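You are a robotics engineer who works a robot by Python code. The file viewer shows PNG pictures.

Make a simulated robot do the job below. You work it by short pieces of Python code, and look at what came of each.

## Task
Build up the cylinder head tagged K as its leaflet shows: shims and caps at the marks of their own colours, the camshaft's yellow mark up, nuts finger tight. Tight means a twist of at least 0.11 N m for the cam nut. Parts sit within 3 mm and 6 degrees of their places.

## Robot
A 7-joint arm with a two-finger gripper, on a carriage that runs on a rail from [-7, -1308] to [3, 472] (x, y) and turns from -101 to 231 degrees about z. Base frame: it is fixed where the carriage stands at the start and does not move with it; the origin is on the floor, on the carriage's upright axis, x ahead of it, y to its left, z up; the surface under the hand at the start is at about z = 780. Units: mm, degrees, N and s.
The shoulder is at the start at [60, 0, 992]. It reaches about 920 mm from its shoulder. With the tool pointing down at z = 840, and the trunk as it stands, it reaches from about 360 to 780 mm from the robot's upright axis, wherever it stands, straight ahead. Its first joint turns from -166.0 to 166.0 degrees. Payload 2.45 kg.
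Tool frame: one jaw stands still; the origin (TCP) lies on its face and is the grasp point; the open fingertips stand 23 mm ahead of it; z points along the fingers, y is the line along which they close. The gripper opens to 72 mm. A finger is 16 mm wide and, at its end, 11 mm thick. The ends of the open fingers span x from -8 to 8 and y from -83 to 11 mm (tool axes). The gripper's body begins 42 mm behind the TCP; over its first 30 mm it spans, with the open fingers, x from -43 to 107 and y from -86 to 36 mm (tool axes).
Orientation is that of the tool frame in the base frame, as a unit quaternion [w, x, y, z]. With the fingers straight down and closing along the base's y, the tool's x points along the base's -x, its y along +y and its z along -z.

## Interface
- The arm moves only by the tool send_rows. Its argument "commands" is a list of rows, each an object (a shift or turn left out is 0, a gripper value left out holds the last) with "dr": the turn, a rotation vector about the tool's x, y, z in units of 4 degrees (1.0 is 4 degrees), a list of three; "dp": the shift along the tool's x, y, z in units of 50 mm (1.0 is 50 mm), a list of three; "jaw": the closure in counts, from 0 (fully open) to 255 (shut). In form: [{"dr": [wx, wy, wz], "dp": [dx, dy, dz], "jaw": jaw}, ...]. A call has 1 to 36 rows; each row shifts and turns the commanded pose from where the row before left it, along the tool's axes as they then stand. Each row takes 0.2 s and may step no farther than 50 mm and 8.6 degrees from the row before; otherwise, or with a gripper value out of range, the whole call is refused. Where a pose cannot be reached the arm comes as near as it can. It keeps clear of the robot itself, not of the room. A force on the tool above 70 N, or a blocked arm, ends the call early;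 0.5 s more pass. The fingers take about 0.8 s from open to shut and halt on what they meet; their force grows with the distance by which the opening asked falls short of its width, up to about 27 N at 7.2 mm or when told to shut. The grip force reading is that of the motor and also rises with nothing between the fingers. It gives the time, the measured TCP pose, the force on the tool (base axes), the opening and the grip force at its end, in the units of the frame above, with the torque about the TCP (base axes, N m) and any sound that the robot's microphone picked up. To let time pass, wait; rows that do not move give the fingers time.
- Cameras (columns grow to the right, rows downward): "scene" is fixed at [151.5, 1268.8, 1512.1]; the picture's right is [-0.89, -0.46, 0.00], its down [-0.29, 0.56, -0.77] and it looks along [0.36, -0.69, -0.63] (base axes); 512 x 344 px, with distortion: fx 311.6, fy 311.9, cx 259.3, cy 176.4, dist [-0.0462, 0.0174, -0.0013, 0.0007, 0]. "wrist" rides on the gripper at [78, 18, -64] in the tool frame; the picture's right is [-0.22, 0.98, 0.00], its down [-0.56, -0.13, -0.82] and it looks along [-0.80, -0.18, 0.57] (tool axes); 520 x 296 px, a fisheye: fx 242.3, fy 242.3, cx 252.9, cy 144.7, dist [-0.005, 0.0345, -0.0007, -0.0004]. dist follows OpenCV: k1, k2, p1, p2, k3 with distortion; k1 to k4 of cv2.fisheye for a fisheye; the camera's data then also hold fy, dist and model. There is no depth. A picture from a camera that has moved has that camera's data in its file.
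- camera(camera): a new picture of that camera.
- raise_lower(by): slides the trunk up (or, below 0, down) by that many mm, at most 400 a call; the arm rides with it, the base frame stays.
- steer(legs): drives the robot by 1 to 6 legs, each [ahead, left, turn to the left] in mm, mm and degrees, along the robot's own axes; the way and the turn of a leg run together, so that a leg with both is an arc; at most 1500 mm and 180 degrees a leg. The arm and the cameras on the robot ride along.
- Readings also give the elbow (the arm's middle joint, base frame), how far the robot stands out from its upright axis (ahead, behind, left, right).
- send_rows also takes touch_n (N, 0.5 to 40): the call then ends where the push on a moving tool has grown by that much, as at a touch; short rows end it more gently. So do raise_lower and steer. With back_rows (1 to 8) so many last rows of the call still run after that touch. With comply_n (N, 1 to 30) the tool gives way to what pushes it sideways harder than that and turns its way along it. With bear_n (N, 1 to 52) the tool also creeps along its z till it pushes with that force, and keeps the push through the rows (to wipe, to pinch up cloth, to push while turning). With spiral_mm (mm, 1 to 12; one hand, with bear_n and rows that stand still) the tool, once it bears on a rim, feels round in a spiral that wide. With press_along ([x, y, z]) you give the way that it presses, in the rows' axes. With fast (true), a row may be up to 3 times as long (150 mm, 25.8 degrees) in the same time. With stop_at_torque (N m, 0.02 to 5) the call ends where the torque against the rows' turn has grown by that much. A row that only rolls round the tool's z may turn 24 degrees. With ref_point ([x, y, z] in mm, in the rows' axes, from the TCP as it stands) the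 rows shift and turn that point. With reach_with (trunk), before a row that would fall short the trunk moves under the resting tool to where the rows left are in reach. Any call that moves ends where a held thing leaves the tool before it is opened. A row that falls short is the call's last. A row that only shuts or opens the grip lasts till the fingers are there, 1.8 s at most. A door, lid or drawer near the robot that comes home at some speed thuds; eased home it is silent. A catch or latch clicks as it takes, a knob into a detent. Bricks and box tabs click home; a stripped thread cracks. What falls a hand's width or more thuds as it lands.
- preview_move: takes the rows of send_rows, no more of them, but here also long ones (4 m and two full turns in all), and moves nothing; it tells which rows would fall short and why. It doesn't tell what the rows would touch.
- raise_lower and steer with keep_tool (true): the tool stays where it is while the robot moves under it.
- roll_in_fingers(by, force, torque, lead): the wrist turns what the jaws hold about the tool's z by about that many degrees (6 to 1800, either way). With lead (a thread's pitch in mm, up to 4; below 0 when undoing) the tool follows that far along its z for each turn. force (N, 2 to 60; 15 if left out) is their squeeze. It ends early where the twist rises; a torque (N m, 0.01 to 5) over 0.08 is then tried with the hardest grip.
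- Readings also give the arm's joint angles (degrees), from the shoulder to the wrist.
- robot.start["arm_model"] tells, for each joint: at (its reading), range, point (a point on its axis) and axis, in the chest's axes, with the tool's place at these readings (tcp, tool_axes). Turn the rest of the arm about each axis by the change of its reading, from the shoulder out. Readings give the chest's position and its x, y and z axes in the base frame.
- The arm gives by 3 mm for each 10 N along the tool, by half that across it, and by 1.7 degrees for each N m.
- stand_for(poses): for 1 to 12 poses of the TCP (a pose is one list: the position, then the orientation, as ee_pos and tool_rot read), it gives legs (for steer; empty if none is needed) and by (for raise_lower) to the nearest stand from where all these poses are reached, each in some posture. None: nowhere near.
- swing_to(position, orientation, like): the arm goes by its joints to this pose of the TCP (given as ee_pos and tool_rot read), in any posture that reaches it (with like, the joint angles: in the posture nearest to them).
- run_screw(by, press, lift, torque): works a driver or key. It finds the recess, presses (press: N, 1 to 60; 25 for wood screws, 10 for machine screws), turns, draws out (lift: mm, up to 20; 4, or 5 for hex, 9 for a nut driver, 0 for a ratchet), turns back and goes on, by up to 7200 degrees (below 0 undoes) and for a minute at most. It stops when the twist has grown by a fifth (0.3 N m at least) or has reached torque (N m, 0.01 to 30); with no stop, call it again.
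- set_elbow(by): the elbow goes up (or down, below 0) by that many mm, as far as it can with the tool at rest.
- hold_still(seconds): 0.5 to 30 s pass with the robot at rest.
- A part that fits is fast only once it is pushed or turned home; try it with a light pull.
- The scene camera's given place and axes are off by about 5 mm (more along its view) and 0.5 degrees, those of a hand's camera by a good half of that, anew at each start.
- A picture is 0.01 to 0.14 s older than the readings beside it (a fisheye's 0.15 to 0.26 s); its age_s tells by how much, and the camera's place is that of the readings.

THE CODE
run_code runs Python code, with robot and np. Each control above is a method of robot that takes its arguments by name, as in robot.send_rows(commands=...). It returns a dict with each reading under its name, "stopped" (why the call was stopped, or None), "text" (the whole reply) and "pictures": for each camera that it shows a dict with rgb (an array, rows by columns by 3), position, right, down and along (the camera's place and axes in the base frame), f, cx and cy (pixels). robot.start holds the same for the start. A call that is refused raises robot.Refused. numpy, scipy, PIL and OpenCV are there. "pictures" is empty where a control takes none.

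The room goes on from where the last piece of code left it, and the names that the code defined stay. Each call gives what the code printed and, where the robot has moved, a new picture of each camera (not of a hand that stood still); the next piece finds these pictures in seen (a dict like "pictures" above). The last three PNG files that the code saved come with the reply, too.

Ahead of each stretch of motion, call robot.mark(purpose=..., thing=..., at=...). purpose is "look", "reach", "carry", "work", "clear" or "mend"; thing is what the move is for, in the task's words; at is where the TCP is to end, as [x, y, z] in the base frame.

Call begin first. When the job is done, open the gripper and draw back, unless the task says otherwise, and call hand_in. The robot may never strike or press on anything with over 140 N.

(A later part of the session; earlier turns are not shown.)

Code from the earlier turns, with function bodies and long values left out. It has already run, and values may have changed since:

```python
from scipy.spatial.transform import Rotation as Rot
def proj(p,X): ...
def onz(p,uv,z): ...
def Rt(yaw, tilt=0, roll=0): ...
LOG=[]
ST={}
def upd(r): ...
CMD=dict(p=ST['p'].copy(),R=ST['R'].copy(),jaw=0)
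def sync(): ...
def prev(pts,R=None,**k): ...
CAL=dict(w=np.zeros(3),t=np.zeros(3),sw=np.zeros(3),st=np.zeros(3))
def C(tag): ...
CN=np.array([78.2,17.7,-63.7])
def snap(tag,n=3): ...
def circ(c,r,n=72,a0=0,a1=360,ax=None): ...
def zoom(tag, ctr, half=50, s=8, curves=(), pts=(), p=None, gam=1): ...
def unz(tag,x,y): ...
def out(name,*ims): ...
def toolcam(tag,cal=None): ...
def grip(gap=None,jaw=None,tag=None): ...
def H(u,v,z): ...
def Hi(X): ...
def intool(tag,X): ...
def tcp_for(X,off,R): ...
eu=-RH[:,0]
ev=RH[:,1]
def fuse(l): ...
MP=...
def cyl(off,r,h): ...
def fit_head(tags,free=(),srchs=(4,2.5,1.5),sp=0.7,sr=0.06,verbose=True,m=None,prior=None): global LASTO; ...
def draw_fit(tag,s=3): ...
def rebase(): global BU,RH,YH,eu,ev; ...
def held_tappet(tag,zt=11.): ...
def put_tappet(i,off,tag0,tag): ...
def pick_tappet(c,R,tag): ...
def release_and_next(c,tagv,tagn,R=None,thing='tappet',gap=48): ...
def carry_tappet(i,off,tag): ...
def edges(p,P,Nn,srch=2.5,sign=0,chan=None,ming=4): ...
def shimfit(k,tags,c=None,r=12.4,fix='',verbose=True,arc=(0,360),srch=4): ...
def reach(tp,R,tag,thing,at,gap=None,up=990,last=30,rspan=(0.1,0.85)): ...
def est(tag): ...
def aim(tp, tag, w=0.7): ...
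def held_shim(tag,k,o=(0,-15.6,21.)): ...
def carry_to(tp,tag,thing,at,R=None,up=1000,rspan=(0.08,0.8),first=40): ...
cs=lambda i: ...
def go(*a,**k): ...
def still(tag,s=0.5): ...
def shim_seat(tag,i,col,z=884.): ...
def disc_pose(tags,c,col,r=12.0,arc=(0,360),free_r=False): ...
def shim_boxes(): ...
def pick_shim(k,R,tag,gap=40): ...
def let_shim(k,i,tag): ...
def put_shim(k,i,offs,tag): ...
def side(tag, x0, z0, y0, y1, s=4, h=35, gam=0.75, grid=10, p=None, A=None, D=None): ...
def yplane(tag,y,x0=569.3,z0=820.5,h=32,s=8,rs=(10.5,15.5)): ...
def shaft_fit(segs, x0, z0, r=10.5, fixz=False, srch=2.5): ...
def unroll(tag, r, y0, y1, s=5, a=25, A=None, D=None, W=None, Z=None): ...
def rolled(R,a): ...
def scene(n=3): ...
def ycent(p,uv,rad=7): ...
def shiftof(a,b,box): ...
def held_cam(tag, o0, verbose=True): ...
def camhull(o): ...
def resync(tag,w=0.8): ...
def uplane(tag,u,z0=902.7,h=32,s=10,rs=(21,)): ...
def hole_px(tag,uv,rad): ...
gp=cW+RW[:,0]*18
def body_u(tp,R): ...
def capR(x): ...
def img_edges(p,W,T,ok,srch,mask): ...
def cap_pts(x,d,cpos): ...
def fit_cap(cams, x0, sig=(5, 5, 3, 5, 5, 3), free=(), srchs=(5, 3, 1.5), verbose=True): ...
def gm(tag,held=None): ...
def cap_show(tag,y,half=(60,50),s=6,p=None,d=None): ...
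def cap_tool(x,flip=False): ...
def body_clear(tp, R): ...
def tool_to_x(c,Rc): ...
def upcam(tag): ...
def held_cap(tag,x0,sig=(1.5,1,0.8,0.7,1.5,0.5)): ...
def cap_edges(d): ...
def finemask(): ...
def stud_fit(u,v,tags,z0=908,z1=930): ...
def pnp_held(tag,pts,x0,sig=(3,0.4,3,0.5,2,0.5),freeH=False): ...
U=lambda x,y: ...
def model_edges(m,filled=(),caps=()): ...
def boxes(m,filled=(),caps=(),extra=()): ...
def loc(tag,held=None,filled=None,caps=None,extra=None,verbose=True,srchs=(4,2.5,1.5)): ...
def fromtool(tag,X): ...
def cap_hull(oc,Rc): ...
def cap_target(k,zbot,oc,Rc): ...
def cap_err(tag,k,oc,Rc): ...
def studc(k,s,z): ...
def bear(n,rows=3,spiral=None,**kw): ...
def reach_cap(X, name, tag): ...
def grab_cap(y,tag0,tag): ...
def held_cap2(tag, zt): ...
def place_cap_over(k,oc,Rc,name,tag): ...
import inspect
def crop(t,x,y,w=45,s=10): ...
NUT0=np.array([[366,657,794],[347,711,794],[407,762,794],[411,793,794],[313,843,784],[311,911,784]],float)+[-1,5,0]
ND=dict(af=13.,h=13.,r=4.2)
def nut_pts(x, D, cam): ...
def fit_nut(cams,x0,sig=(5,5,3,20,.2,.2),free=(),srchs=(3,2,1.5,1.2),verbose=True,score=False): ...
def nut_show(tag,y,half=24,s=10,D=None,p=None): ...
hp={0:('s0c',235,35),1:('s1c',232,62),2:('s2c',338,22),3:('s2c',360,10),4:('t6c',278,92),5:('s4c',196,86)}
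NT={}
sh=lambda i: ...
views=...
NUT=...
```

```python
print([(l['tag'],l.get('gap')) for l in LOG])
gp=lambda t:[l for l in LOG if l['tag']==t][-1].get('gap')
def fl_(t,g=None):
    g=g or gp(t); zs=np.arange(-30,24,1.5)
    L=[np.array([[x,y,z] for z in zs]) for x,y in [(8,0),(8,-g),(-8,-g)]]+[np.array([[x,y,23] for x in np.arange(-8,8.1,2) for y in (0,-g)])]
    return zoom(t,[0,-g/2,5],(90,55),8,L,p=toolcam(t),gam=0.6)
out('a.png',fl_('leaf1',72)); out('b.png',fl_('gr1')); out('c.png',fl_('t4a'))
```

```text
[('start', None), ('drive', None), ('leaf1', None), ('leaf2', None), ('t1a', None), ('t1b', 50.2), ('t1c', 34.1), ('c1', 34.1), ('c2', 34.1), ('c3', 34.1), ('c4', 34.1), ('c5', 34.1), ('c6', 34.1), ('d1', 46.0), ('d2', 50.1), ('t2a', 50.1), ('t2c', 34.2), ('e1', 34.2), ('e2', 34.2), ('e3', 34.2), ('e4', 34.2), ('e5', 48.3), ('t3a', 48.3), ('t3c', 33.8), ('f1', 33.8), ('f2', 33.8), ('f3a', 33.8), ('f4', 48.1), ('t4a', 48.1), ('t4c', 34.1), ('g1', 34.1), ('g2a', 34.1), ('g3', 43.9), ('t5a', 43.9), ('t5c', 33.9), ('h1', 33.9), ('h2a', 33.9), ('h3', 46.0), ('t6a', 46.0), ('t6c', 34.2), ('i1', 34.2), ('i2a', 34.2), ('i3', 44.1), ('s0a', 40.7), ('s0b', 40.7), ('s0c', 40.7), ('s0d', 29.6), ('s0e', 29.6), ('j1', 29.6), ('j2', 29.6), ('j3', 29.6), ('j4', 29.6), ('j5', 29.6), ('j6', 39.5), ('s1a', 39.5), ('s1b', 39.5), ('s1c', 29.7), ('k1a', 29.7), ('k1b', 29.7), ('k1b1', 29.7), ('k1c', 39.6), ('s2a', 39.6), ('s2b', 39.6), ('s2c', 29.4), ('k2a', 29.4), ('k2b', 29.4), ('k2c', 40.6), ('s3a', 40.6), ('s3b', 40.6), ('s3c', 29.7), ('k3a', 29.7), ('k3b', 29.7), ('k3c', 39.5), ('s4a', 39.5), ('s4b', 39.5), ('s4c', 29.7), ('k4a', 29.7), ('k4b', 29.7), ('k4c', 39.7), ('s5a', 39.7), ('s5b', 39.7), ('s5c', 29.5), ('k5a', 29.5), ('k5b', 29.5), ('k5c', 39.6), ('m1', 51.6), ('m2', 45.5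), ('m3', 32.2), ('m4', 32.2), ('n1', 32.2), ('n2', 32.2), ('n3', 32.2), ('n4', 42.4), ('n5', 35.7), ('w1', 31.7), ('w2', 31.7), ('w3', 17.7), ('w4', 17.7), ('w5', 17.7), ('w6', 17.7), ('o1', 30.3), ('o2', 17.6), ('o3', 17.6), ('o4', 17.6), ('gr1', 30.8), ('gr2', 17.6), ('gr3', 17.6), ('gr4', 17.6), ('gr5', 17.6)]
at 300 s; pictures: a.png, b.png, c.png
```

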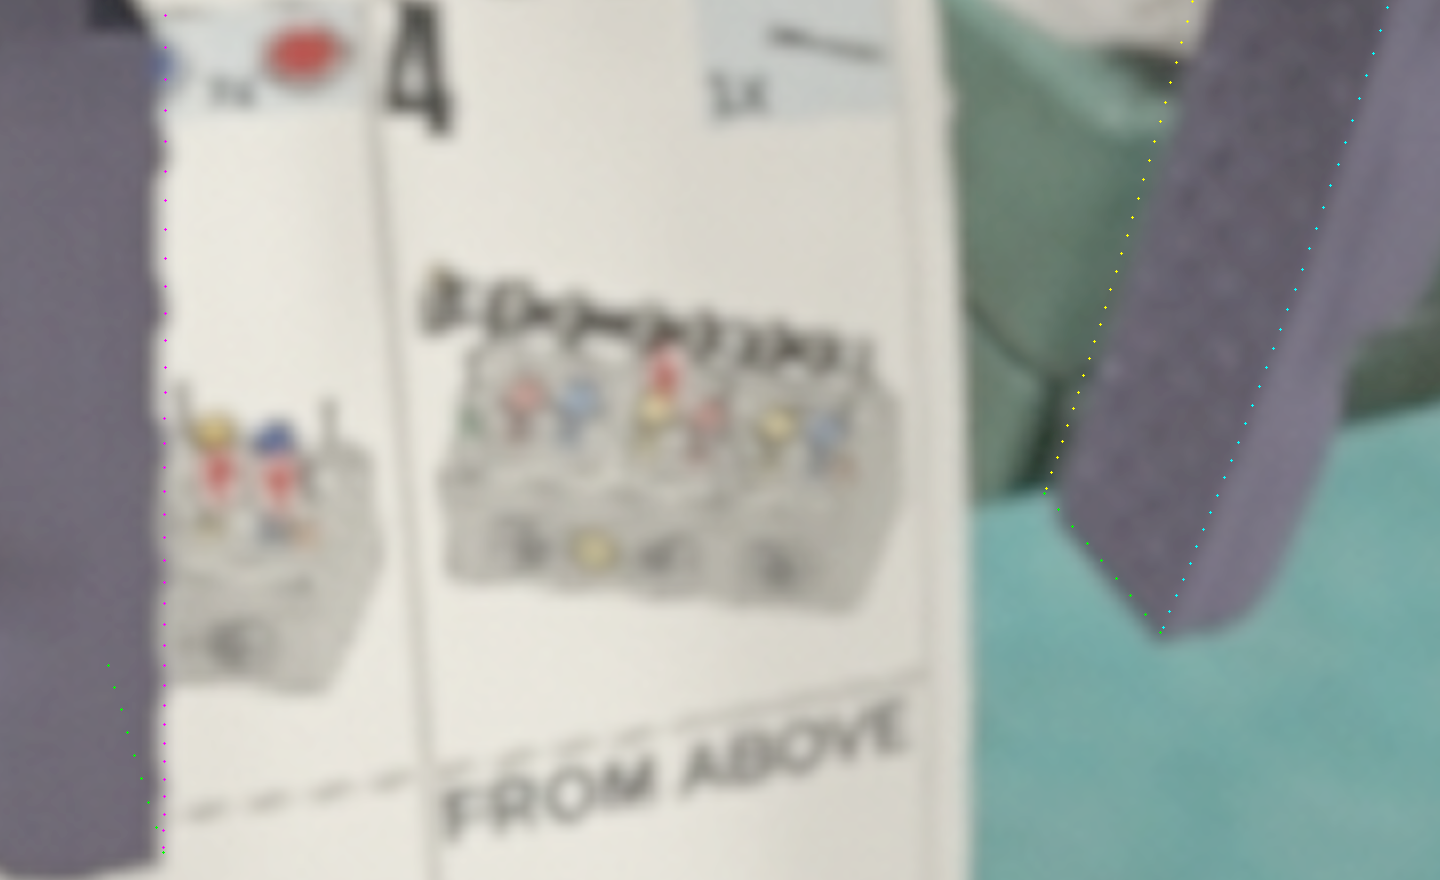

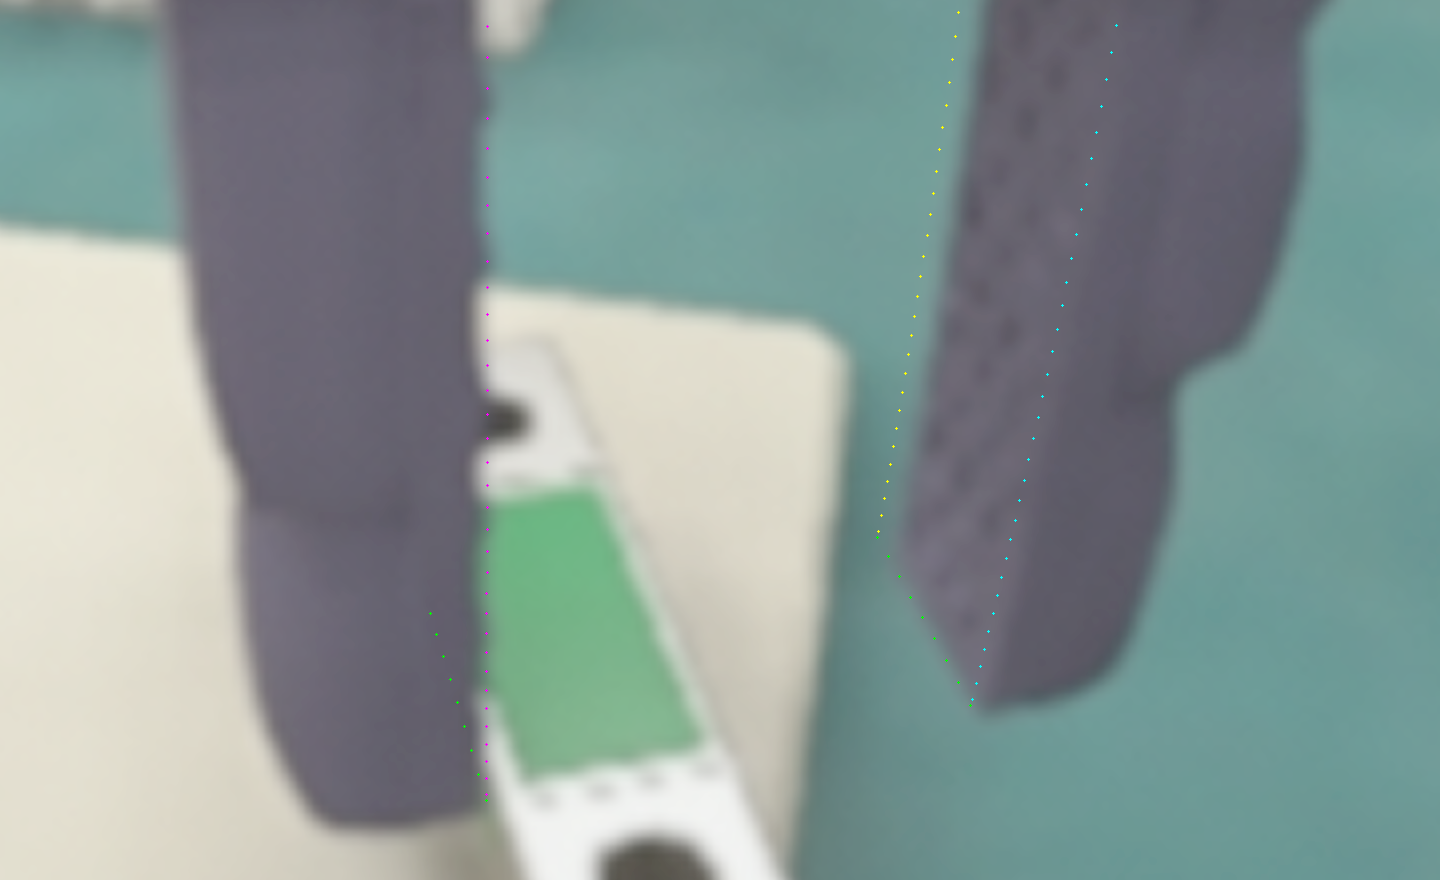

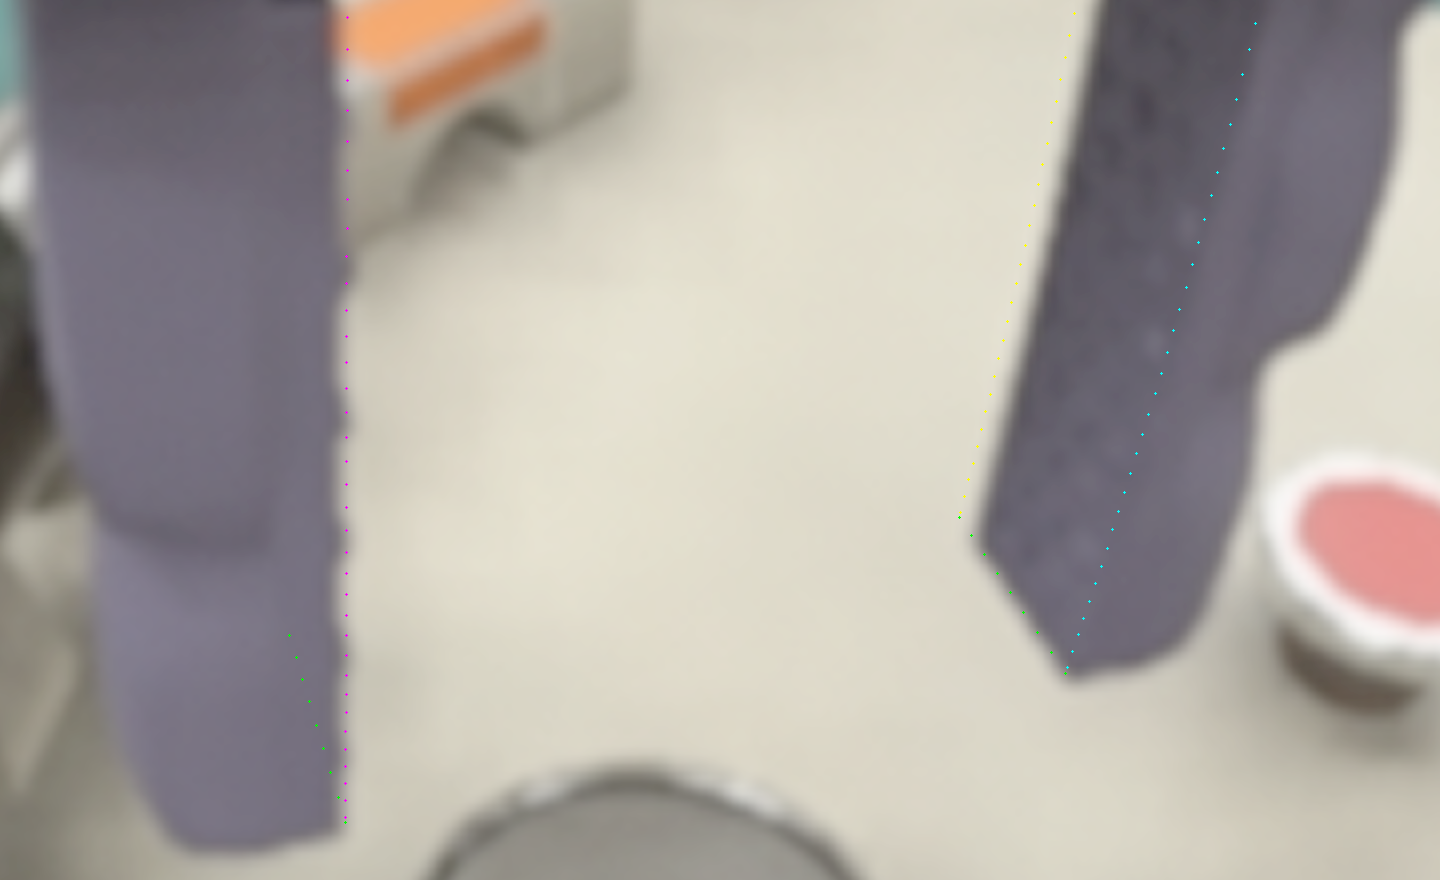

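```python
NOFF=np.array([-0.2,-7.4,18.6])   # top centre of a held nut, in tool axes
def nut_R(a,near):
    y=a+30; y=y+60*round((near-y)/60); return Rt(y),y
def reach_nut(i,near,tag,pre):
    R,yaw=nut_R(NUT[i][3],near); tp=tcp_for(NUT[i][:3]-[0,0,0.7],NOFF+[0,-3,0],R); p=CMD['p']
    robot.mark(purpose='reach',thing='nut',at=tp.tolist())
    d=tp-p; d[2]=0; L=np.linalg.norm(d); d/=L
    # keep the travel height till the head lies behind
    s=max(0,(Hi(p)[0]+120)/max(0.3,-d@eu))
    pts=pre+[[p[0],p[1],992],np.array([p[0],p[1],992])+d*s,tp+[0,0,75],tp+[0,0,24]]
    kw=dict(step=42,blend=40,rspan=(0.1,0.8),gap=22)
    prev(pts,R,**kw); go(pts,R,tag=tag,**kw)
    return look_nut(i,tag)
def look_nut(i,tag,z=None):
    x0=NUT[i].copy(); x0[2]=(x0[2]-0.7) if z is None else z
    p=C(tag); uv=proj(p,x0[:3]); best=None
    for dx in (-2.5,0,2.5):
        for dy in (-2.5,0,2.5):
            y,sc=fit_nut([(p,gm(tag))],x0+[dx,dy,0,0,0,0],sig=(5,5,.3,10,.2,.2),verbose=False,score=True,srchs=(3,2,1.2))
            if best is None or sc>best[1]: best=(y,sc)
    y=best[0]; print('nut',i,y[:4].round(2).tolist(),'score %.1f'%best[1],'in tool',intool(tag,y[:3])); out('a.png',nut_show(tag,y,40,10)); return y
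p=CMD['p'].copy()
robot.mark(purpose='clear',thing='green cap',at=(p+[0,0,50]).tolist())
grip(gap=22); p=p+CMD['R'][:,1]*1.2
go([p+[0,0,3],p+[0,0,22]],None,step=12,blend=2,bias=0)
yN=reach_nut(0,20,'u0a',[])
```

```text
t 301.3 pos [434.6, 327.6, 942.7] H [ -8.3 -24.2 942.7] err [-0.1  0.1  0. ] rerr [-0.03, 0.11, -0.11] F [-0.2, 0.5, 0.5] T [-0.03, -0.02, -0.01] gap 21.6 gf 0.2
   > mean force: [0.17, 0.15, 0.21]
t 302.1 pos [434.0, 329.2, 960.9] H [-10.  -24.  960.9] err [-0.2  0.6 -3.8] rerr [-0.03, 0.11, -0.11] F [0.5, 0.4, 0.6] T [0.0, 0.02, -0.01] gap 21.6 gf 0.0
Traceback (most recent call last):
  File "code115", line 26, in <module>
    yN=reach_nut(0,20,'u0a',[])
  File "code115", line 12, in reach_nut
    prev(pts,R,**kw); go(pts,R,tag=tag,**kw)
    ~~~~^^^^^^^^^^^^
  File "code5", line 61, in prev
    print(robot.preview_move(commands=rows_from(plan(pts,R,**k)))['text'])
                                                ~~~~^^^^^^^^^^^
TypeError: plan() got an unexpected keyword argument 'gap'
at 302 s; pictures: scene, wrist
```

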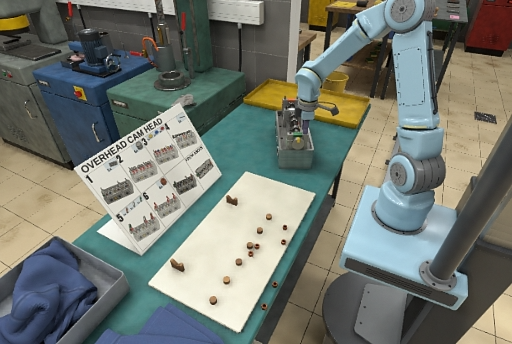

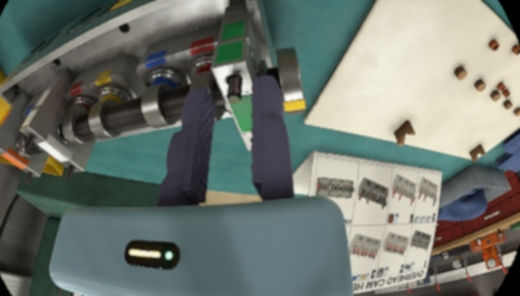

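```python
snap('gr6'); loc('gr6')
out('b.png',zoom('gr6',H(0,-27,932),40,10,[circ(H(0,-27,941),3.75,16),circ(H(0,-27,926),4.5,16)],gam=0.5),zoom('gr5',H(0,-27,932),40,10,[],gam=0.5))
def reach_nut(i,near,tag,pre):
    R,yaw=nut_R(NUT[i][3],near); tp=tcp_for(NUT[i][:3]-[0,0,0.7],NOFF+[0,-3,0],R); p=CMD['p']
    robot.mark(purpose='reach',thing='nut',at=tp.tolist())
    d=tp-p; d[2]=0; L=np.linalg.norm(d); d/=L
    s=max(0,(Hi(p)[0]+120)/max(0.3,-d@eu))
    pts=pre+[[p[0],p[1],992],np.array([p[0],p[1],992])+d*s,tp+[0,0,75],tp+[0,0,24]]
    kw=dict(step=42,blend=40,rspan=(0.1,0.8))
    prev(pts,R,**kw); go(pts,R,tag=tag,gap=22,**kw)
    return look_nut(i,tag)
yN=reach_nut(0,20,'u0a',[])
```

```text
gr6 n 191 med 0.27 d [-1.4, 0.19, -1.76, 0.06, 0.04, -0.04] sd [0.25, 0.23, 0.31] tcp [-10.4 -25.5 959.5]
every row is in reach
t 305.6 pos [362.6, 663.7, 839.8] H [-340.9   62.3  839.8] err [-1.6  1.  -0.6] rerr [-0.13, 0.22, -0.13] F [0.0, 0.2, -0.1] T [0.01, 0.0, 0.01] gap 21.6 gf 0.0
   > mean force: [-0.02, -0.29, -0.47]
nut 0 [367.01, 653.38, 797.91, 40.23] score 34.8 in tool [ -2.7 -10.6  41.5]
at 306 s; pictures: scene, wrist, b.png, a.png
```

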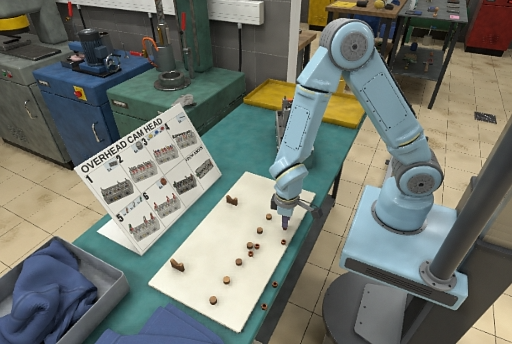

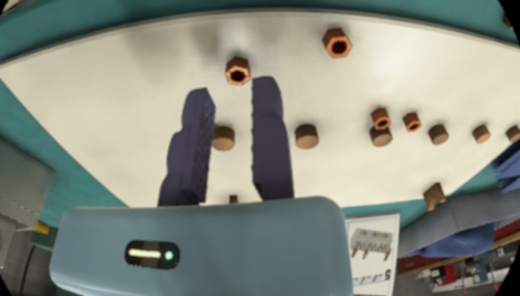

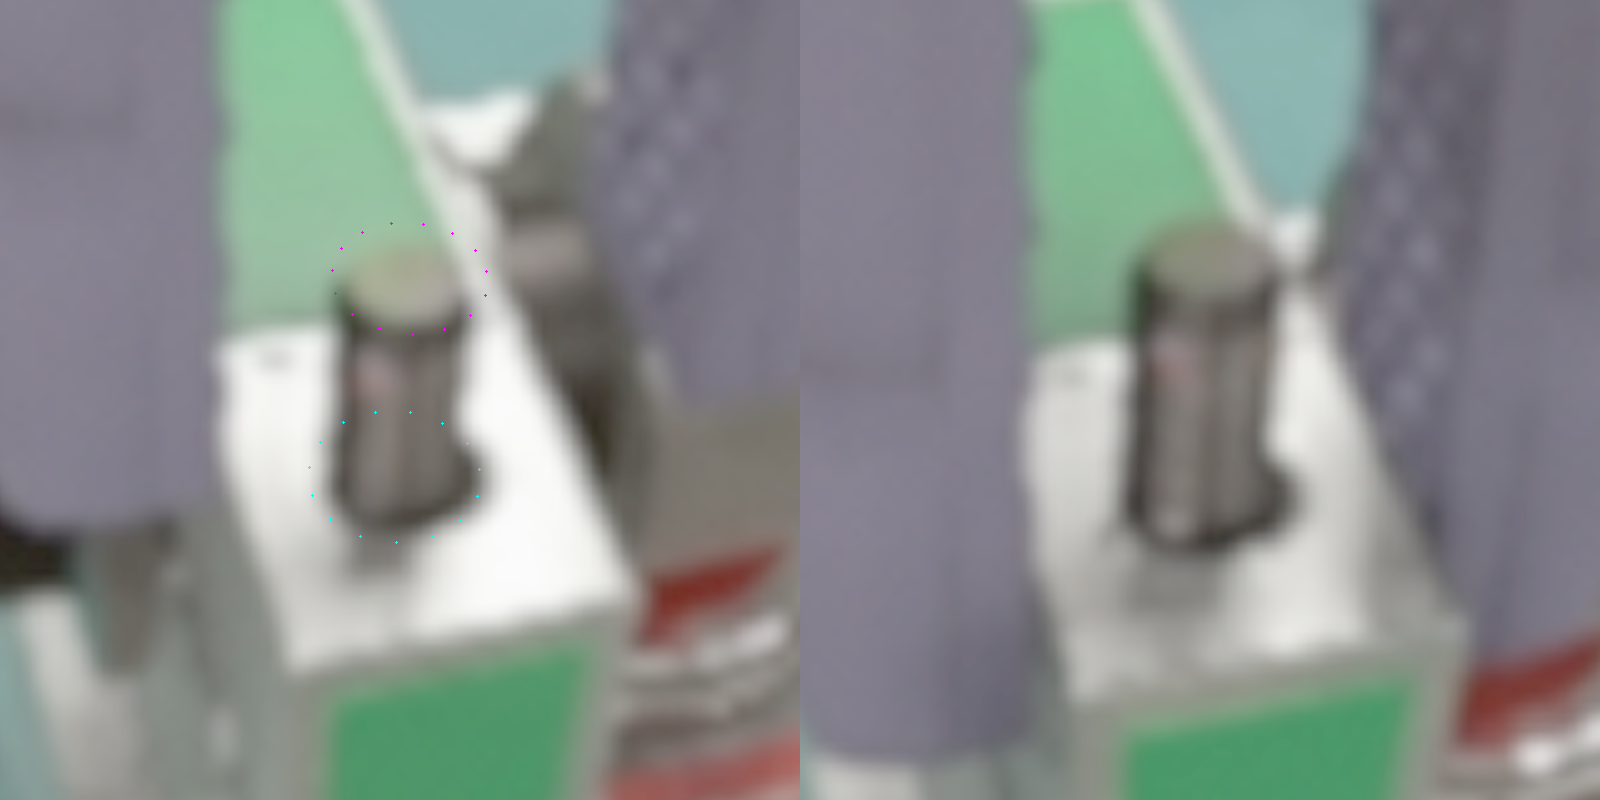

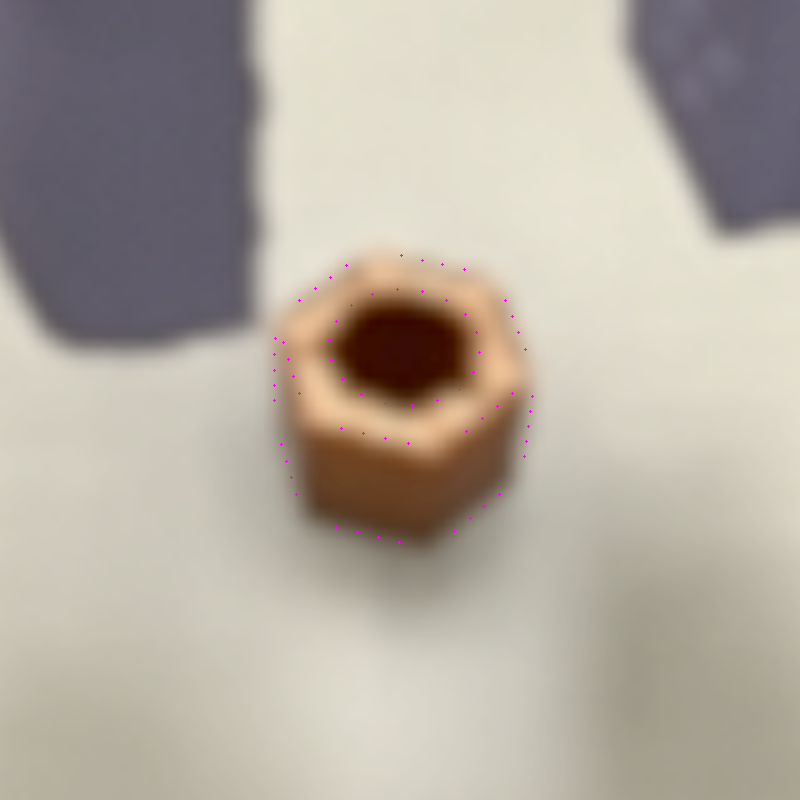

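```python
def down_nut(i,y,tag0,tag):
    R,yaw=nut_R(y[3],np.degrees(np.arctan2(-CMD['R'][1,0],-CMD['R'][0,0])))
    tp=tcp_for(y[:3],NOFF+[0,-1.8,0],R); resync(tag0,0.7)
    go([tp+[0,0,12]+R[:,1]*1.2,tp],R,step=10,blend=6,rspan=(0,0.5),tag=tag)
    NUT[i][:2]=y[:2]; NUT[i][3]=y[3]
    return look_nut(i,tag,y[2])
y2=down_nut(0,yN,'u0a','u0b')
```

```text
t 307.1 pos [365.1, 661.2, 814.1] H [-337.6   63.4  814.1] err [-0.1 -1.2 -2.4] rerr [0.0, 0.0, 0.21] F [1.1, 0.3, -0.4] T [0.01, -0.01, 0.0] gap 21.6 gf 0.1
   > mean force: [0.08, 0.0, -0.52]
nut 0 [365.74, 652.7, 797.95, 38.77] score 30.9 in tool [ 1.1 -9.3 15.8]
at 307 s; pictures: scene, wrist, a.png
```

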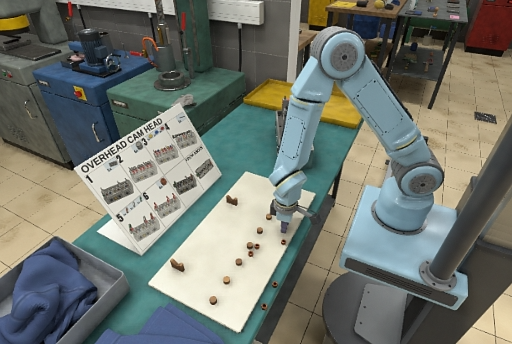

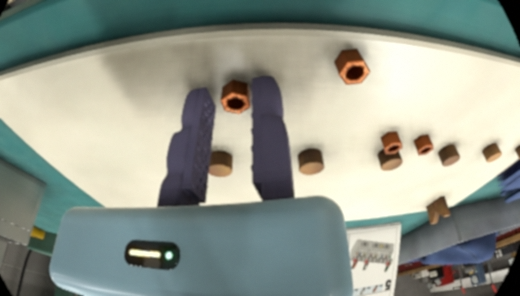

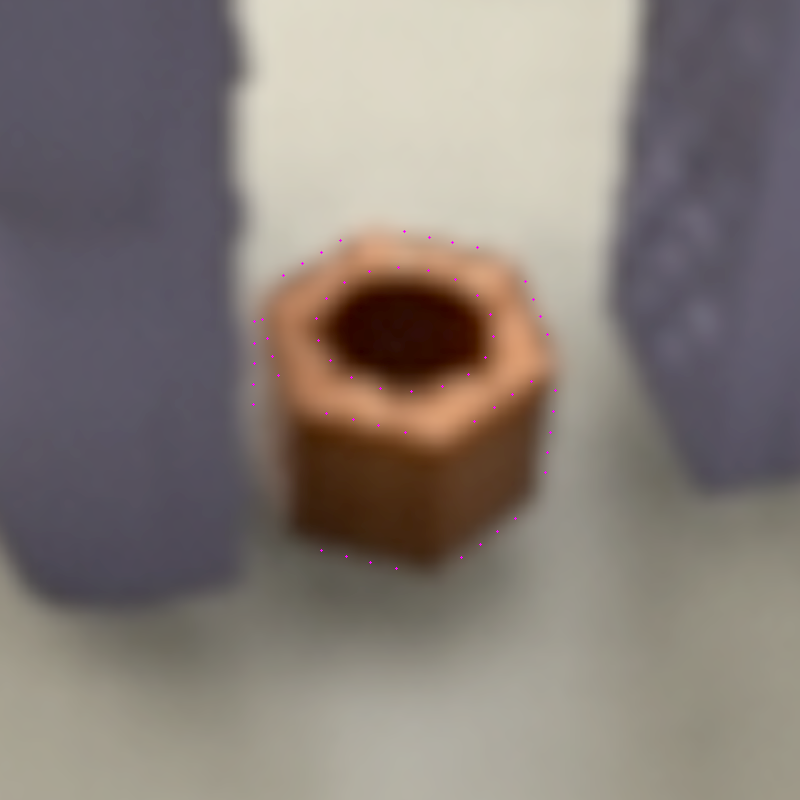

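```python
grip(jaw=255); still('u0c')
def held_nut(tag,z0=17.,ys=-7.4):
    p=toolcam(tag); F=np.diag([1.,-1,-1])
    # work in a frame with z up: tool axes flipped about x
    q=dict(p); 
    for k in ('position','right','down','along'): q[k]=F@p[k]
    best=None
    for dx in (-2,0,2):
        y,sc=fit_nut([(q,None)],[dx,-ys,-z0,30,0,0],sig=(5,5,.2,3,1,1),verbose=False,score=True,srchs=(3,2,1.2))
        if best is None or sc>best[1]: best=(y,sc)
    y=best[0]; X=F@y[:3]; c=p['position']; d=X-c; Py=c+d*(ys-c[1])/d[1]
    print('held nut: by height',X.round(2).tolist(),'by side',Py.round(2).tolist(),'angles',y[3:].round(1),'score %.1f'%best[1])
    out('a.png',nut_show(tag,y,40,10,p=q)); return X,Py
X,Py=held_nut('u0c',16.2)
```

```text
t 307.9 pos [365.1, 661.1, 814.2] H [-337.5   63.4  814.2] err [-0.1 -0.9 -1.5] rerr [0.0, 0.0, 0.21] F [-0.5, -0.3, -0.4] T [-0.03, 0.01, -0.02] gap 12.3 gf 27.7
   > mean force: [-0.14, -0.15, 0.48]
t 308.4 pos [365.1, 661.1, 814.2] H [-337.5   63.4  814.2] err [-0.1 -0.9 -1.5] rerr [0.0, 0.0, 0.21] F [0.7, -0.2, 1.1] T [-0.02, 0.01, 0.01] gap 12.3 gf 27.1
   > mean force: [0.36, 0.49, 0.17]
held nut: by height [1.1, -6.81, 16.18] by side [-0.89, -7.4, 18.25] angles [30.6  0.1 -0.3] score 27.7
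at 308 s; pictures: scene, wrist, a.png
```

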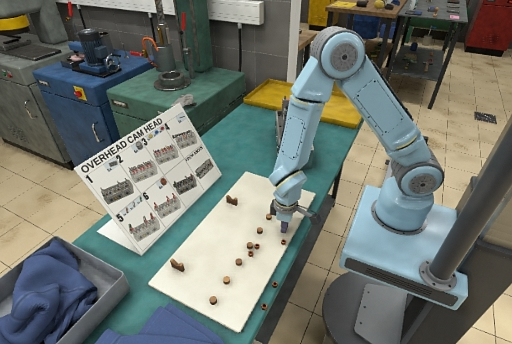

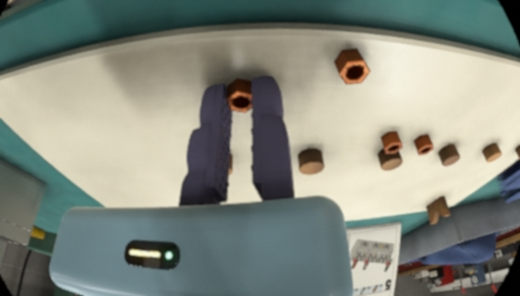

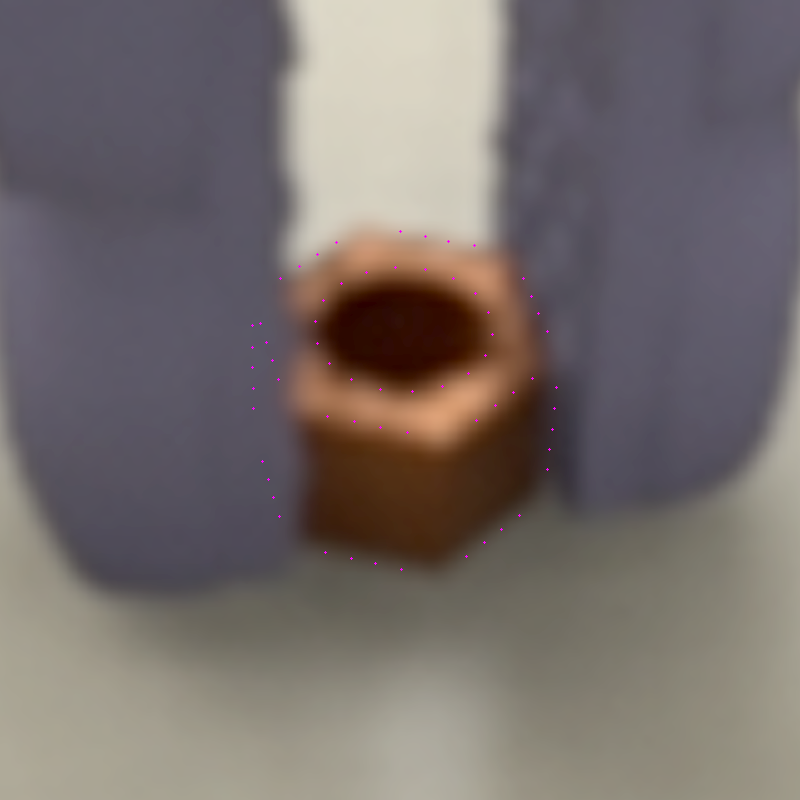

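```python
print(ST['r']['text'])
no=np.array([0.3,-7.05,17.0])
RN=Rt(26.7)
def stud(k,s,z=941): return H(MP['pitch']*k,27*s,z)
def nut_err(tag,k,s,no):
    e=Hi(fromtool(tag,no+[0,0,ND['h']]))-[MP['pitch']*k,27*s,0]; print('nut bottom off stud (u,v), z',e.round(2).tolist()); return e
def nut_over(k,s,no,tag,R,corr=(1.5,0.2,1.0)):
    tp=tcp_for(stud(k,s,946.5),no+[0,0,ND['h']],R)+corr; p=CMD['p']
    robot.mark(purpose='carry',thing='nut',at=(tp-[0,0,6]).tolist())
    d=tp-p; d[2]=0; d/=np.linalg.norm(d); free=max(0,-Hi(p)[0]-130)
    pts=[p+[0,0,40],np.array([p[0],p[1],1000])+d*free*0.8,[tp[0],tp[1],1000],tp]; kw=dict(step=44,blend=30,rspan=(0.1,0.85))
    prev(pts,R,**kw); go(pts,R,tag=tag,**kw)
    loc(tag,cyl(no+[0,0,ND['h']],8,ND['h'])); e=nut_err(tag,k,s,no); stud_show(tag,k,s,no); return e
def stud_show(tag,k,s,no):
    X=fromtool(tag,no)
    out('a.png',zoom(tag,stud(k,s,942),(50,45),10,[circ(stud(k,s,940.5),3.4,16),circ(stud(k,s,926),4.5,16),circ(X,4.2,16)],gam=0.6))
e=nut_over(2,-1,no,'u0d',RN)
```

```text
clock: 308.4
ee_pos: [365.1, 661.1, 814.2]
tool_rot: [0.0, -0.091, 0.996, 0.0]
force: [0.7, -0.2, 1.1]
mean force: [0.36, 0.49, 0.17]
wrist_torque: [-0.02, 0.01, 0.01]
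finger_gap: 12.3
grip_force: 27.1
joint angles: [-20.4, 35.3, 14.3, 134.7, -42.0, 15.5, 55.6]
elbow: [307.9, 573.7, 1303.3]
trunk travel left (down, up): [-477.0, 113.0]
robot x, y, heading: [1.1, 468.3, 0.1]
stands out: [427.0, 228.0, 250.0, 1988.0]
chest position: [2.7, 469.5, 993.0]
chest axes: [[1.0, 0.0072, 0.0], [-0.0072, 1.0, 0.0], [0.0, 0.0, 1.0]]
every row is in reach
t 312.7 pos [521.5, 153.5, 972.2] H [186.3 -24.7 972.2] err [ 1.  -0.7 -2. ] rerr [0.03, -0.11, 0.12] F [0.7, 0.3, -0.5] T [-0.02, 0.0, -0.01] gap 12.3 gf 27.1
   > mean force: [-0.1, -0.08, 0.05]
u0d n 183 med 0.27 d [-1.56, 0.2, -0.63, 0.01, 0.0, -0.09] sd [0.22, 0.22, 0.17] tcp [185.2 -25.6 971.8]
nut bottom off stud (u,v), z [0.66, 1.11, 945.06]
at 313 s; pictures: scene, wrist, a.png
```

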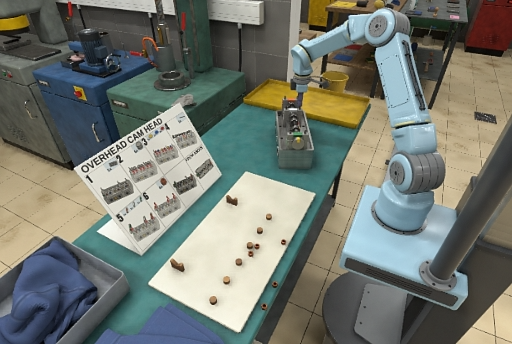

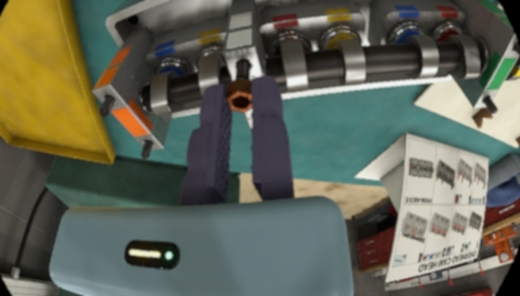

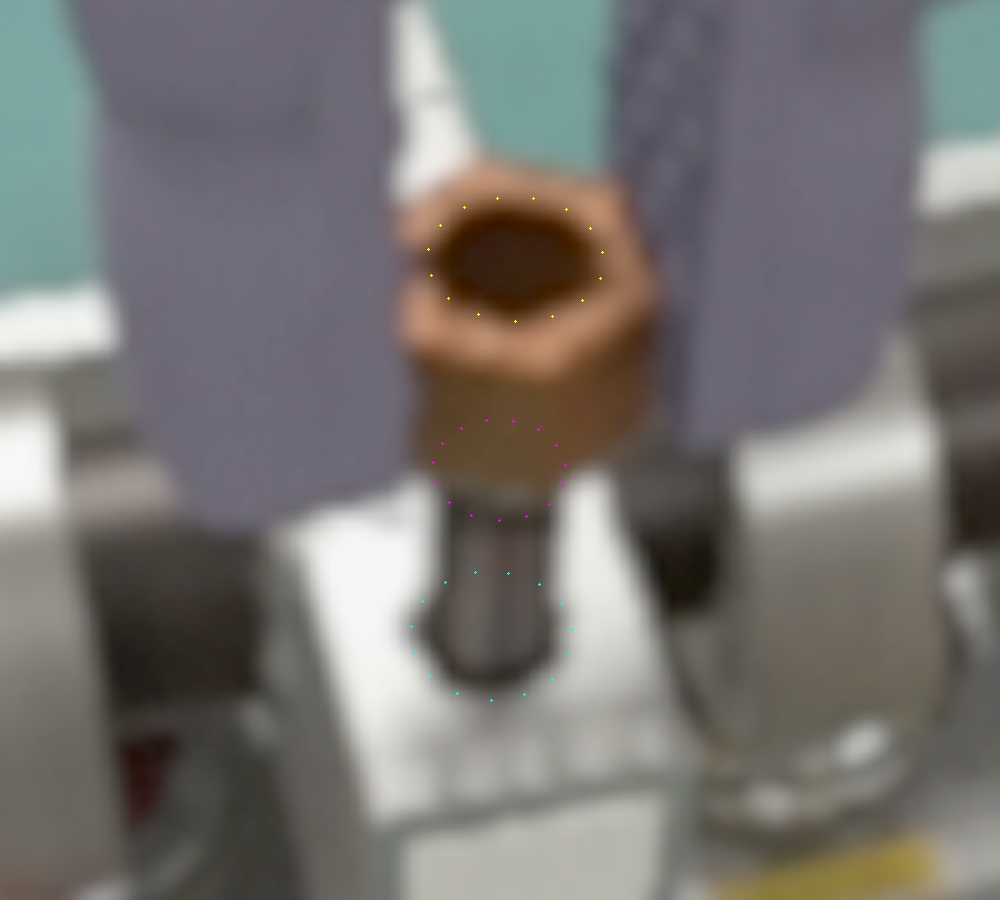

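```python
print(ST['r']['joint_angles'] if 'joint_angles' in ST['r'] else ST['r'].keys())
p=CMD['p']-e[0]*eu-e[1]*ev
z0=ST['p'][2]
r=go([p-[0,0,1.5],p-[0,0,14]],None,step=2.5,blend=1,touch_n=2.5,bias=0)
still('u0e'); loc('u0e',cyl(no+[0,0,ND['h']],8,ND['h'])); e=nut_err('u0e',2,-1,no); stud_show('u0e',2,-1,no)
```

```text
dict_keys(['stopped', 'text', 'clock', 'ee_pos', 'tool_rot', 'force', 'mean force', 'wrist_torque', 'finger_gap', 'grip_force', 'joint angles', 'elbow', "joints allow a turn about the tool's z of", 'trunk travel left (down, up)', 'robot x, y, heading', 'stands out', 'chest position', 'chest axes', 'pictures'])
t 314.4 pos [521.5, 155.3, 966.1] H [184.7 -23.9 966.1] err [ 1.9  1.2 -0. ] rerr [0.03, -0.11, 0.12] F [0.4, 0.0, -1.0] T [0.02, -0.01, -0.02] gap 12.3 gf 26.3
   > stopped in row 6: the force on the tool changed by as much as was asked; the commanded pose now lies on the row's line, as far along as the tool got
t 314.9 pos [521.4, 155.3, 966.4] H [184.6 -24.  966.4] err [1.8 1.2 0.3] rerr [0.03, -0.11, 0.12] F [-1.3, 0.1, 0.2] T [0.0, 0.03, -0.02] gap 12.3 gf 26.7
   > mean force: [1.11, -0.28, -0.61]
u0e n 170 med 0.38 d [-1.92, -0.66, -1.42, 0.01, 0.04, -0.1] sd [0.22, 0.21, 0.17] tcp [184.  -26.5 965.5]
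nut bottom off stud (u,v), z [-0.53, 0.14, 938.73]
at 315 s; pictures: scene, wrist, a.png
```

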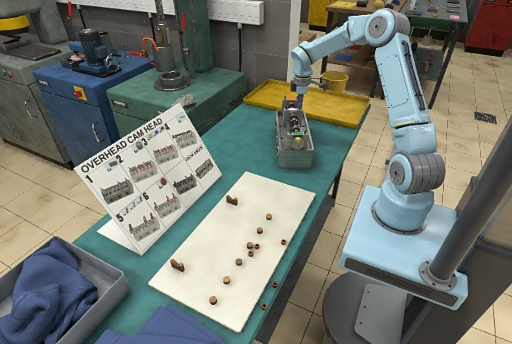

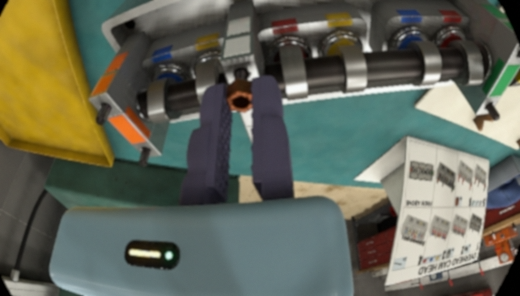

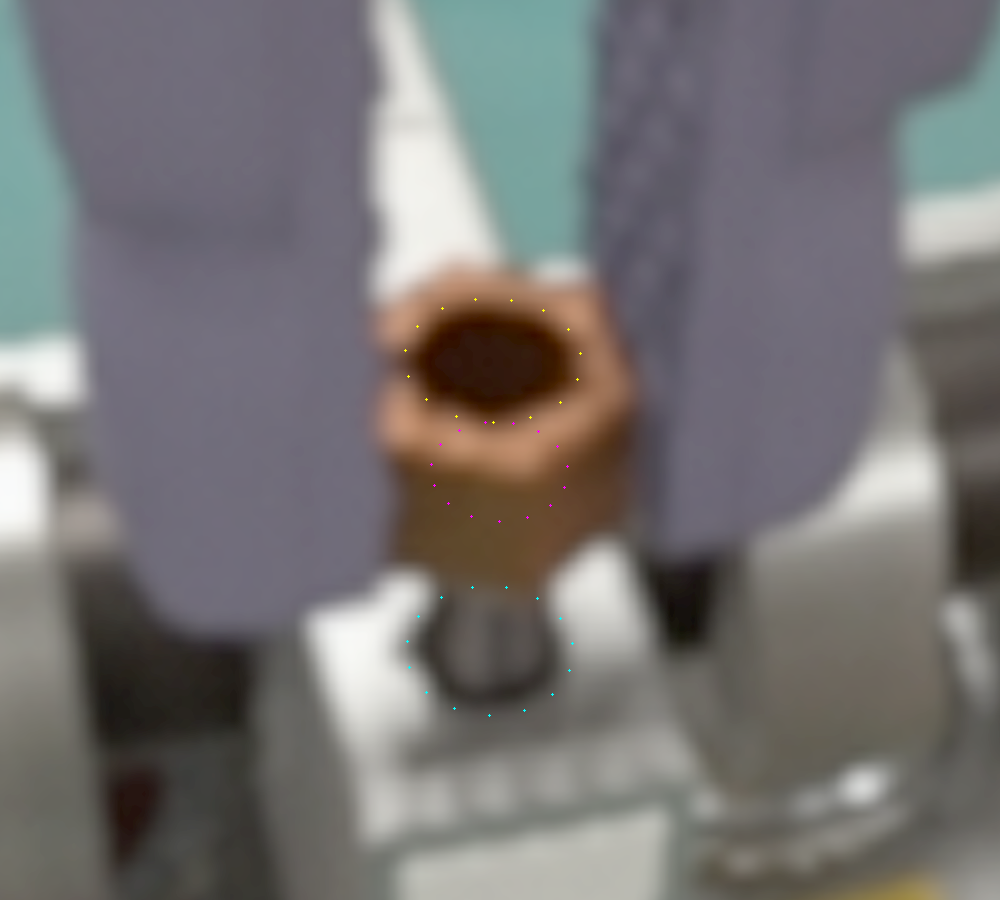

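```python
robot.mark(purpose='work',thing='nut',at=(ST['p']-[0,0,2]).tolist())
r=bear(6,spiral=2); sync(); print(r['text'])
snap('u0f'); loc('u0f',cyl(no+[0,0,ND['h']],8,ND['h'])); e=nut_err('u0f',2,-1,no); stud_show('u0f',2,-1,no)
```

```text
t 320.7 pos [520.6, 154.2, 958.1] H [185.3 -25.2 958.1] err [ 1.   0.1 -8. ] rerr [-0.11, 0.45, 0.37] F [-2.4, 0.2, 3.6] T [0.0, 0.02, -0.02] gap 12.3 gf 27.3
   > mean force: [0.13, 1.15, 4.93]
   > the tool went since the first touch: [0.2, 0.0, -0.1]
   > stopped in row 3: it sank and bears again, or is held from two sides; the commanded pose is now the measured one
clock: 320.7
ee_pos: [520.6, 154.2, 958.1]
tool_rot: [-0.004, -0.234, 0.972, 0.0]
force: [-2.4, 0.2, 3.6]
mean force: [0.13, 1.15, 4.93]
wrist_torque: [0.0, 0.02, -0.02]
finger_gap: 12.3
grip_force: 27.3
joint angles: [52.4, 39.3, 27.9, 89.2, -39.3, 67.1, -63.3]
elbow: [247.0, 259.3, 1287.5]
joints allow a turn about the tool's z of: [360.0, -120.0]
the tool went since the first touch: [0.2, 0.0, -0.1]
trunk travel left (down, up): [-477.0, 113.0]
robot x, y, heading: [1.1, 468.3, 0.1]
stands out: [582.0, 228.0, 250.0, 1988.0]
chest position: [2.5, 469.5, 992.7]
chest axes: [[1.0, 0.0074, 0.0003], [-0.0074, 1.0, -0.0001], [-0.0003, 0.0001, 1.0]]
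stopped in row 3: it sank and bears again, or is held from two sides; the commanded pose is now the measured one
u0f n 167 med 0.29 d [-1.63, -0.09, -0.92, 0.02, 0.04, -0.1] sd [0.21, 0.21, 0.16] tcp [184.9 -26.1 957.1]
nut bottom off stud (u,v), z [0.18, 0.33, 930.33]
at 321 s; pictures: scene, wrist, a.png
```

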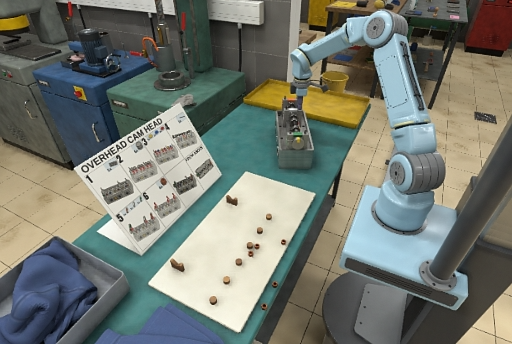

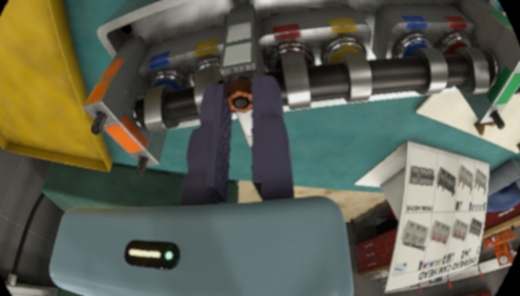

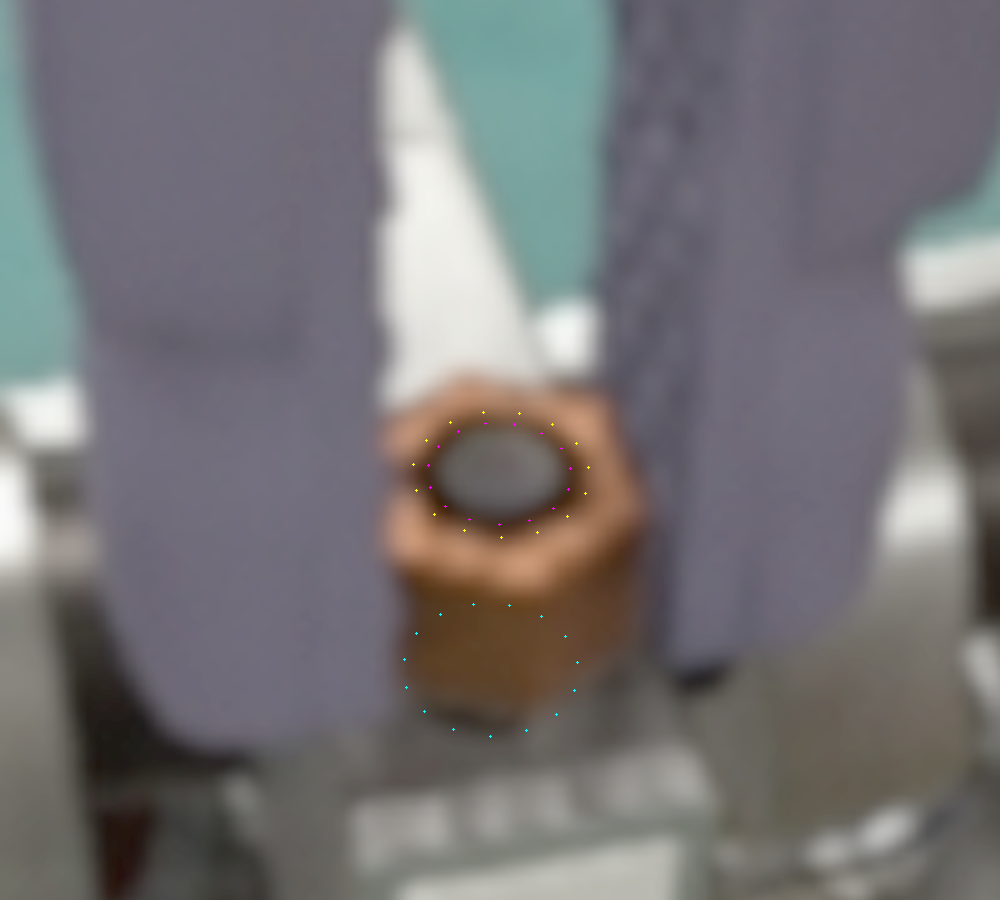

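```python
robot.mark(purpose='work',thing='nut',at=(ST['p']-[0,0,4]).tolist())
r=robot.roll_in_fingers(by=360,force=15,torque=0.16,lead=1.0); upd(r); print(r['text']); sync(); CMD['jaw']=None
still('u0g'); loc('u0g',cyl(no+[0,0,ND['h']],8,ND['h']))
def nut_on(tag,k,s,zs=(936,938,940),show=True):
    p=C(tag); best=None
    for z in zs:
        for a in (0,20,40):
            y,sc=fit_nut([(p,gm(tag))],[*stud(k,s,z),a,0,0],sig=(.3,.3,3,15,.5,.5),verbose=False,score=True,srchs=(2,1.5,1.2))
            if best is None or sc>best[1]: best=(y,sc)
    y=best[0]; print('nut on stud: top',(Hi(y[:3])-[MP['pitch']*k,27*s,0]).round(2).tolist(),'angle %.1f'%(y[3]%60),'score %.1f'%best[1],'in tool',intool(tag,y[:3]).round(2).tolist())
    if show: out('a.png',nut_show(tag,y,45,10))
    return y
y=nut_on('u0g',2,-1)
```

```text
clock: 366.4
ee_pos: [519.4, 156.4, 968.1]
tool_rot: [-0.001, 0.822, 0.57, -0.004]
force: [0.1, 0.9, 0.2]
wrist_torque: [-0.04, -0.02, 0.02]
finger_gap: 71.8
grip_force: 0.2
joint angles: [10.5, 40.6, -38.3, 89.6, 8.0, 70.2, 35.3]
elbow: [340.0, 393.4, 1284.6]
trunk travel left (down, up): [-478.0, 112.0]
robot x, y, heading: [5.0, 467.3, 0.4]
stands out: [586.0, 228.0, 250.0, 1988.0]
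chest position: [3.4, 467.8, 995.1]
chest axes: [[1.0, 0.0056, 0.0], [-0.0056, 1.0, 0.0], [0.0, 0.0, 1.0]]
stopped: the force on the tool changed by as much as was asked; the commanded pose is now the measured one
fingers rolled: 320.0
strokes: 4
t 366.9 pos [519.3, 156.4, 968.1] H [182.7 -25.4 968.1] err [-0.1  0.   0. ] rerr [0.0, 0.0, 0.0] F [0.8, -0.1, -0.4] T [0.03, 0.02, 0.02] gap 71.8 gf 0.0
   > mean force: [0.17, -0.11, -0.03]
u0g n 67 med 0.63 d [-0.74, -0.12, -1.73, -0.03, -0.04, -0.11] sd [0.32, 0.45, 0.4] tcp [181.9 -25.5 966. ]
nut on stud: top [-0.01, 0.04, 934.86] angle 26.5 score 4.7 in tool [-7.65, 6.45, 31.08]
at 367 s; pictures: scene, wrist, a.png
```

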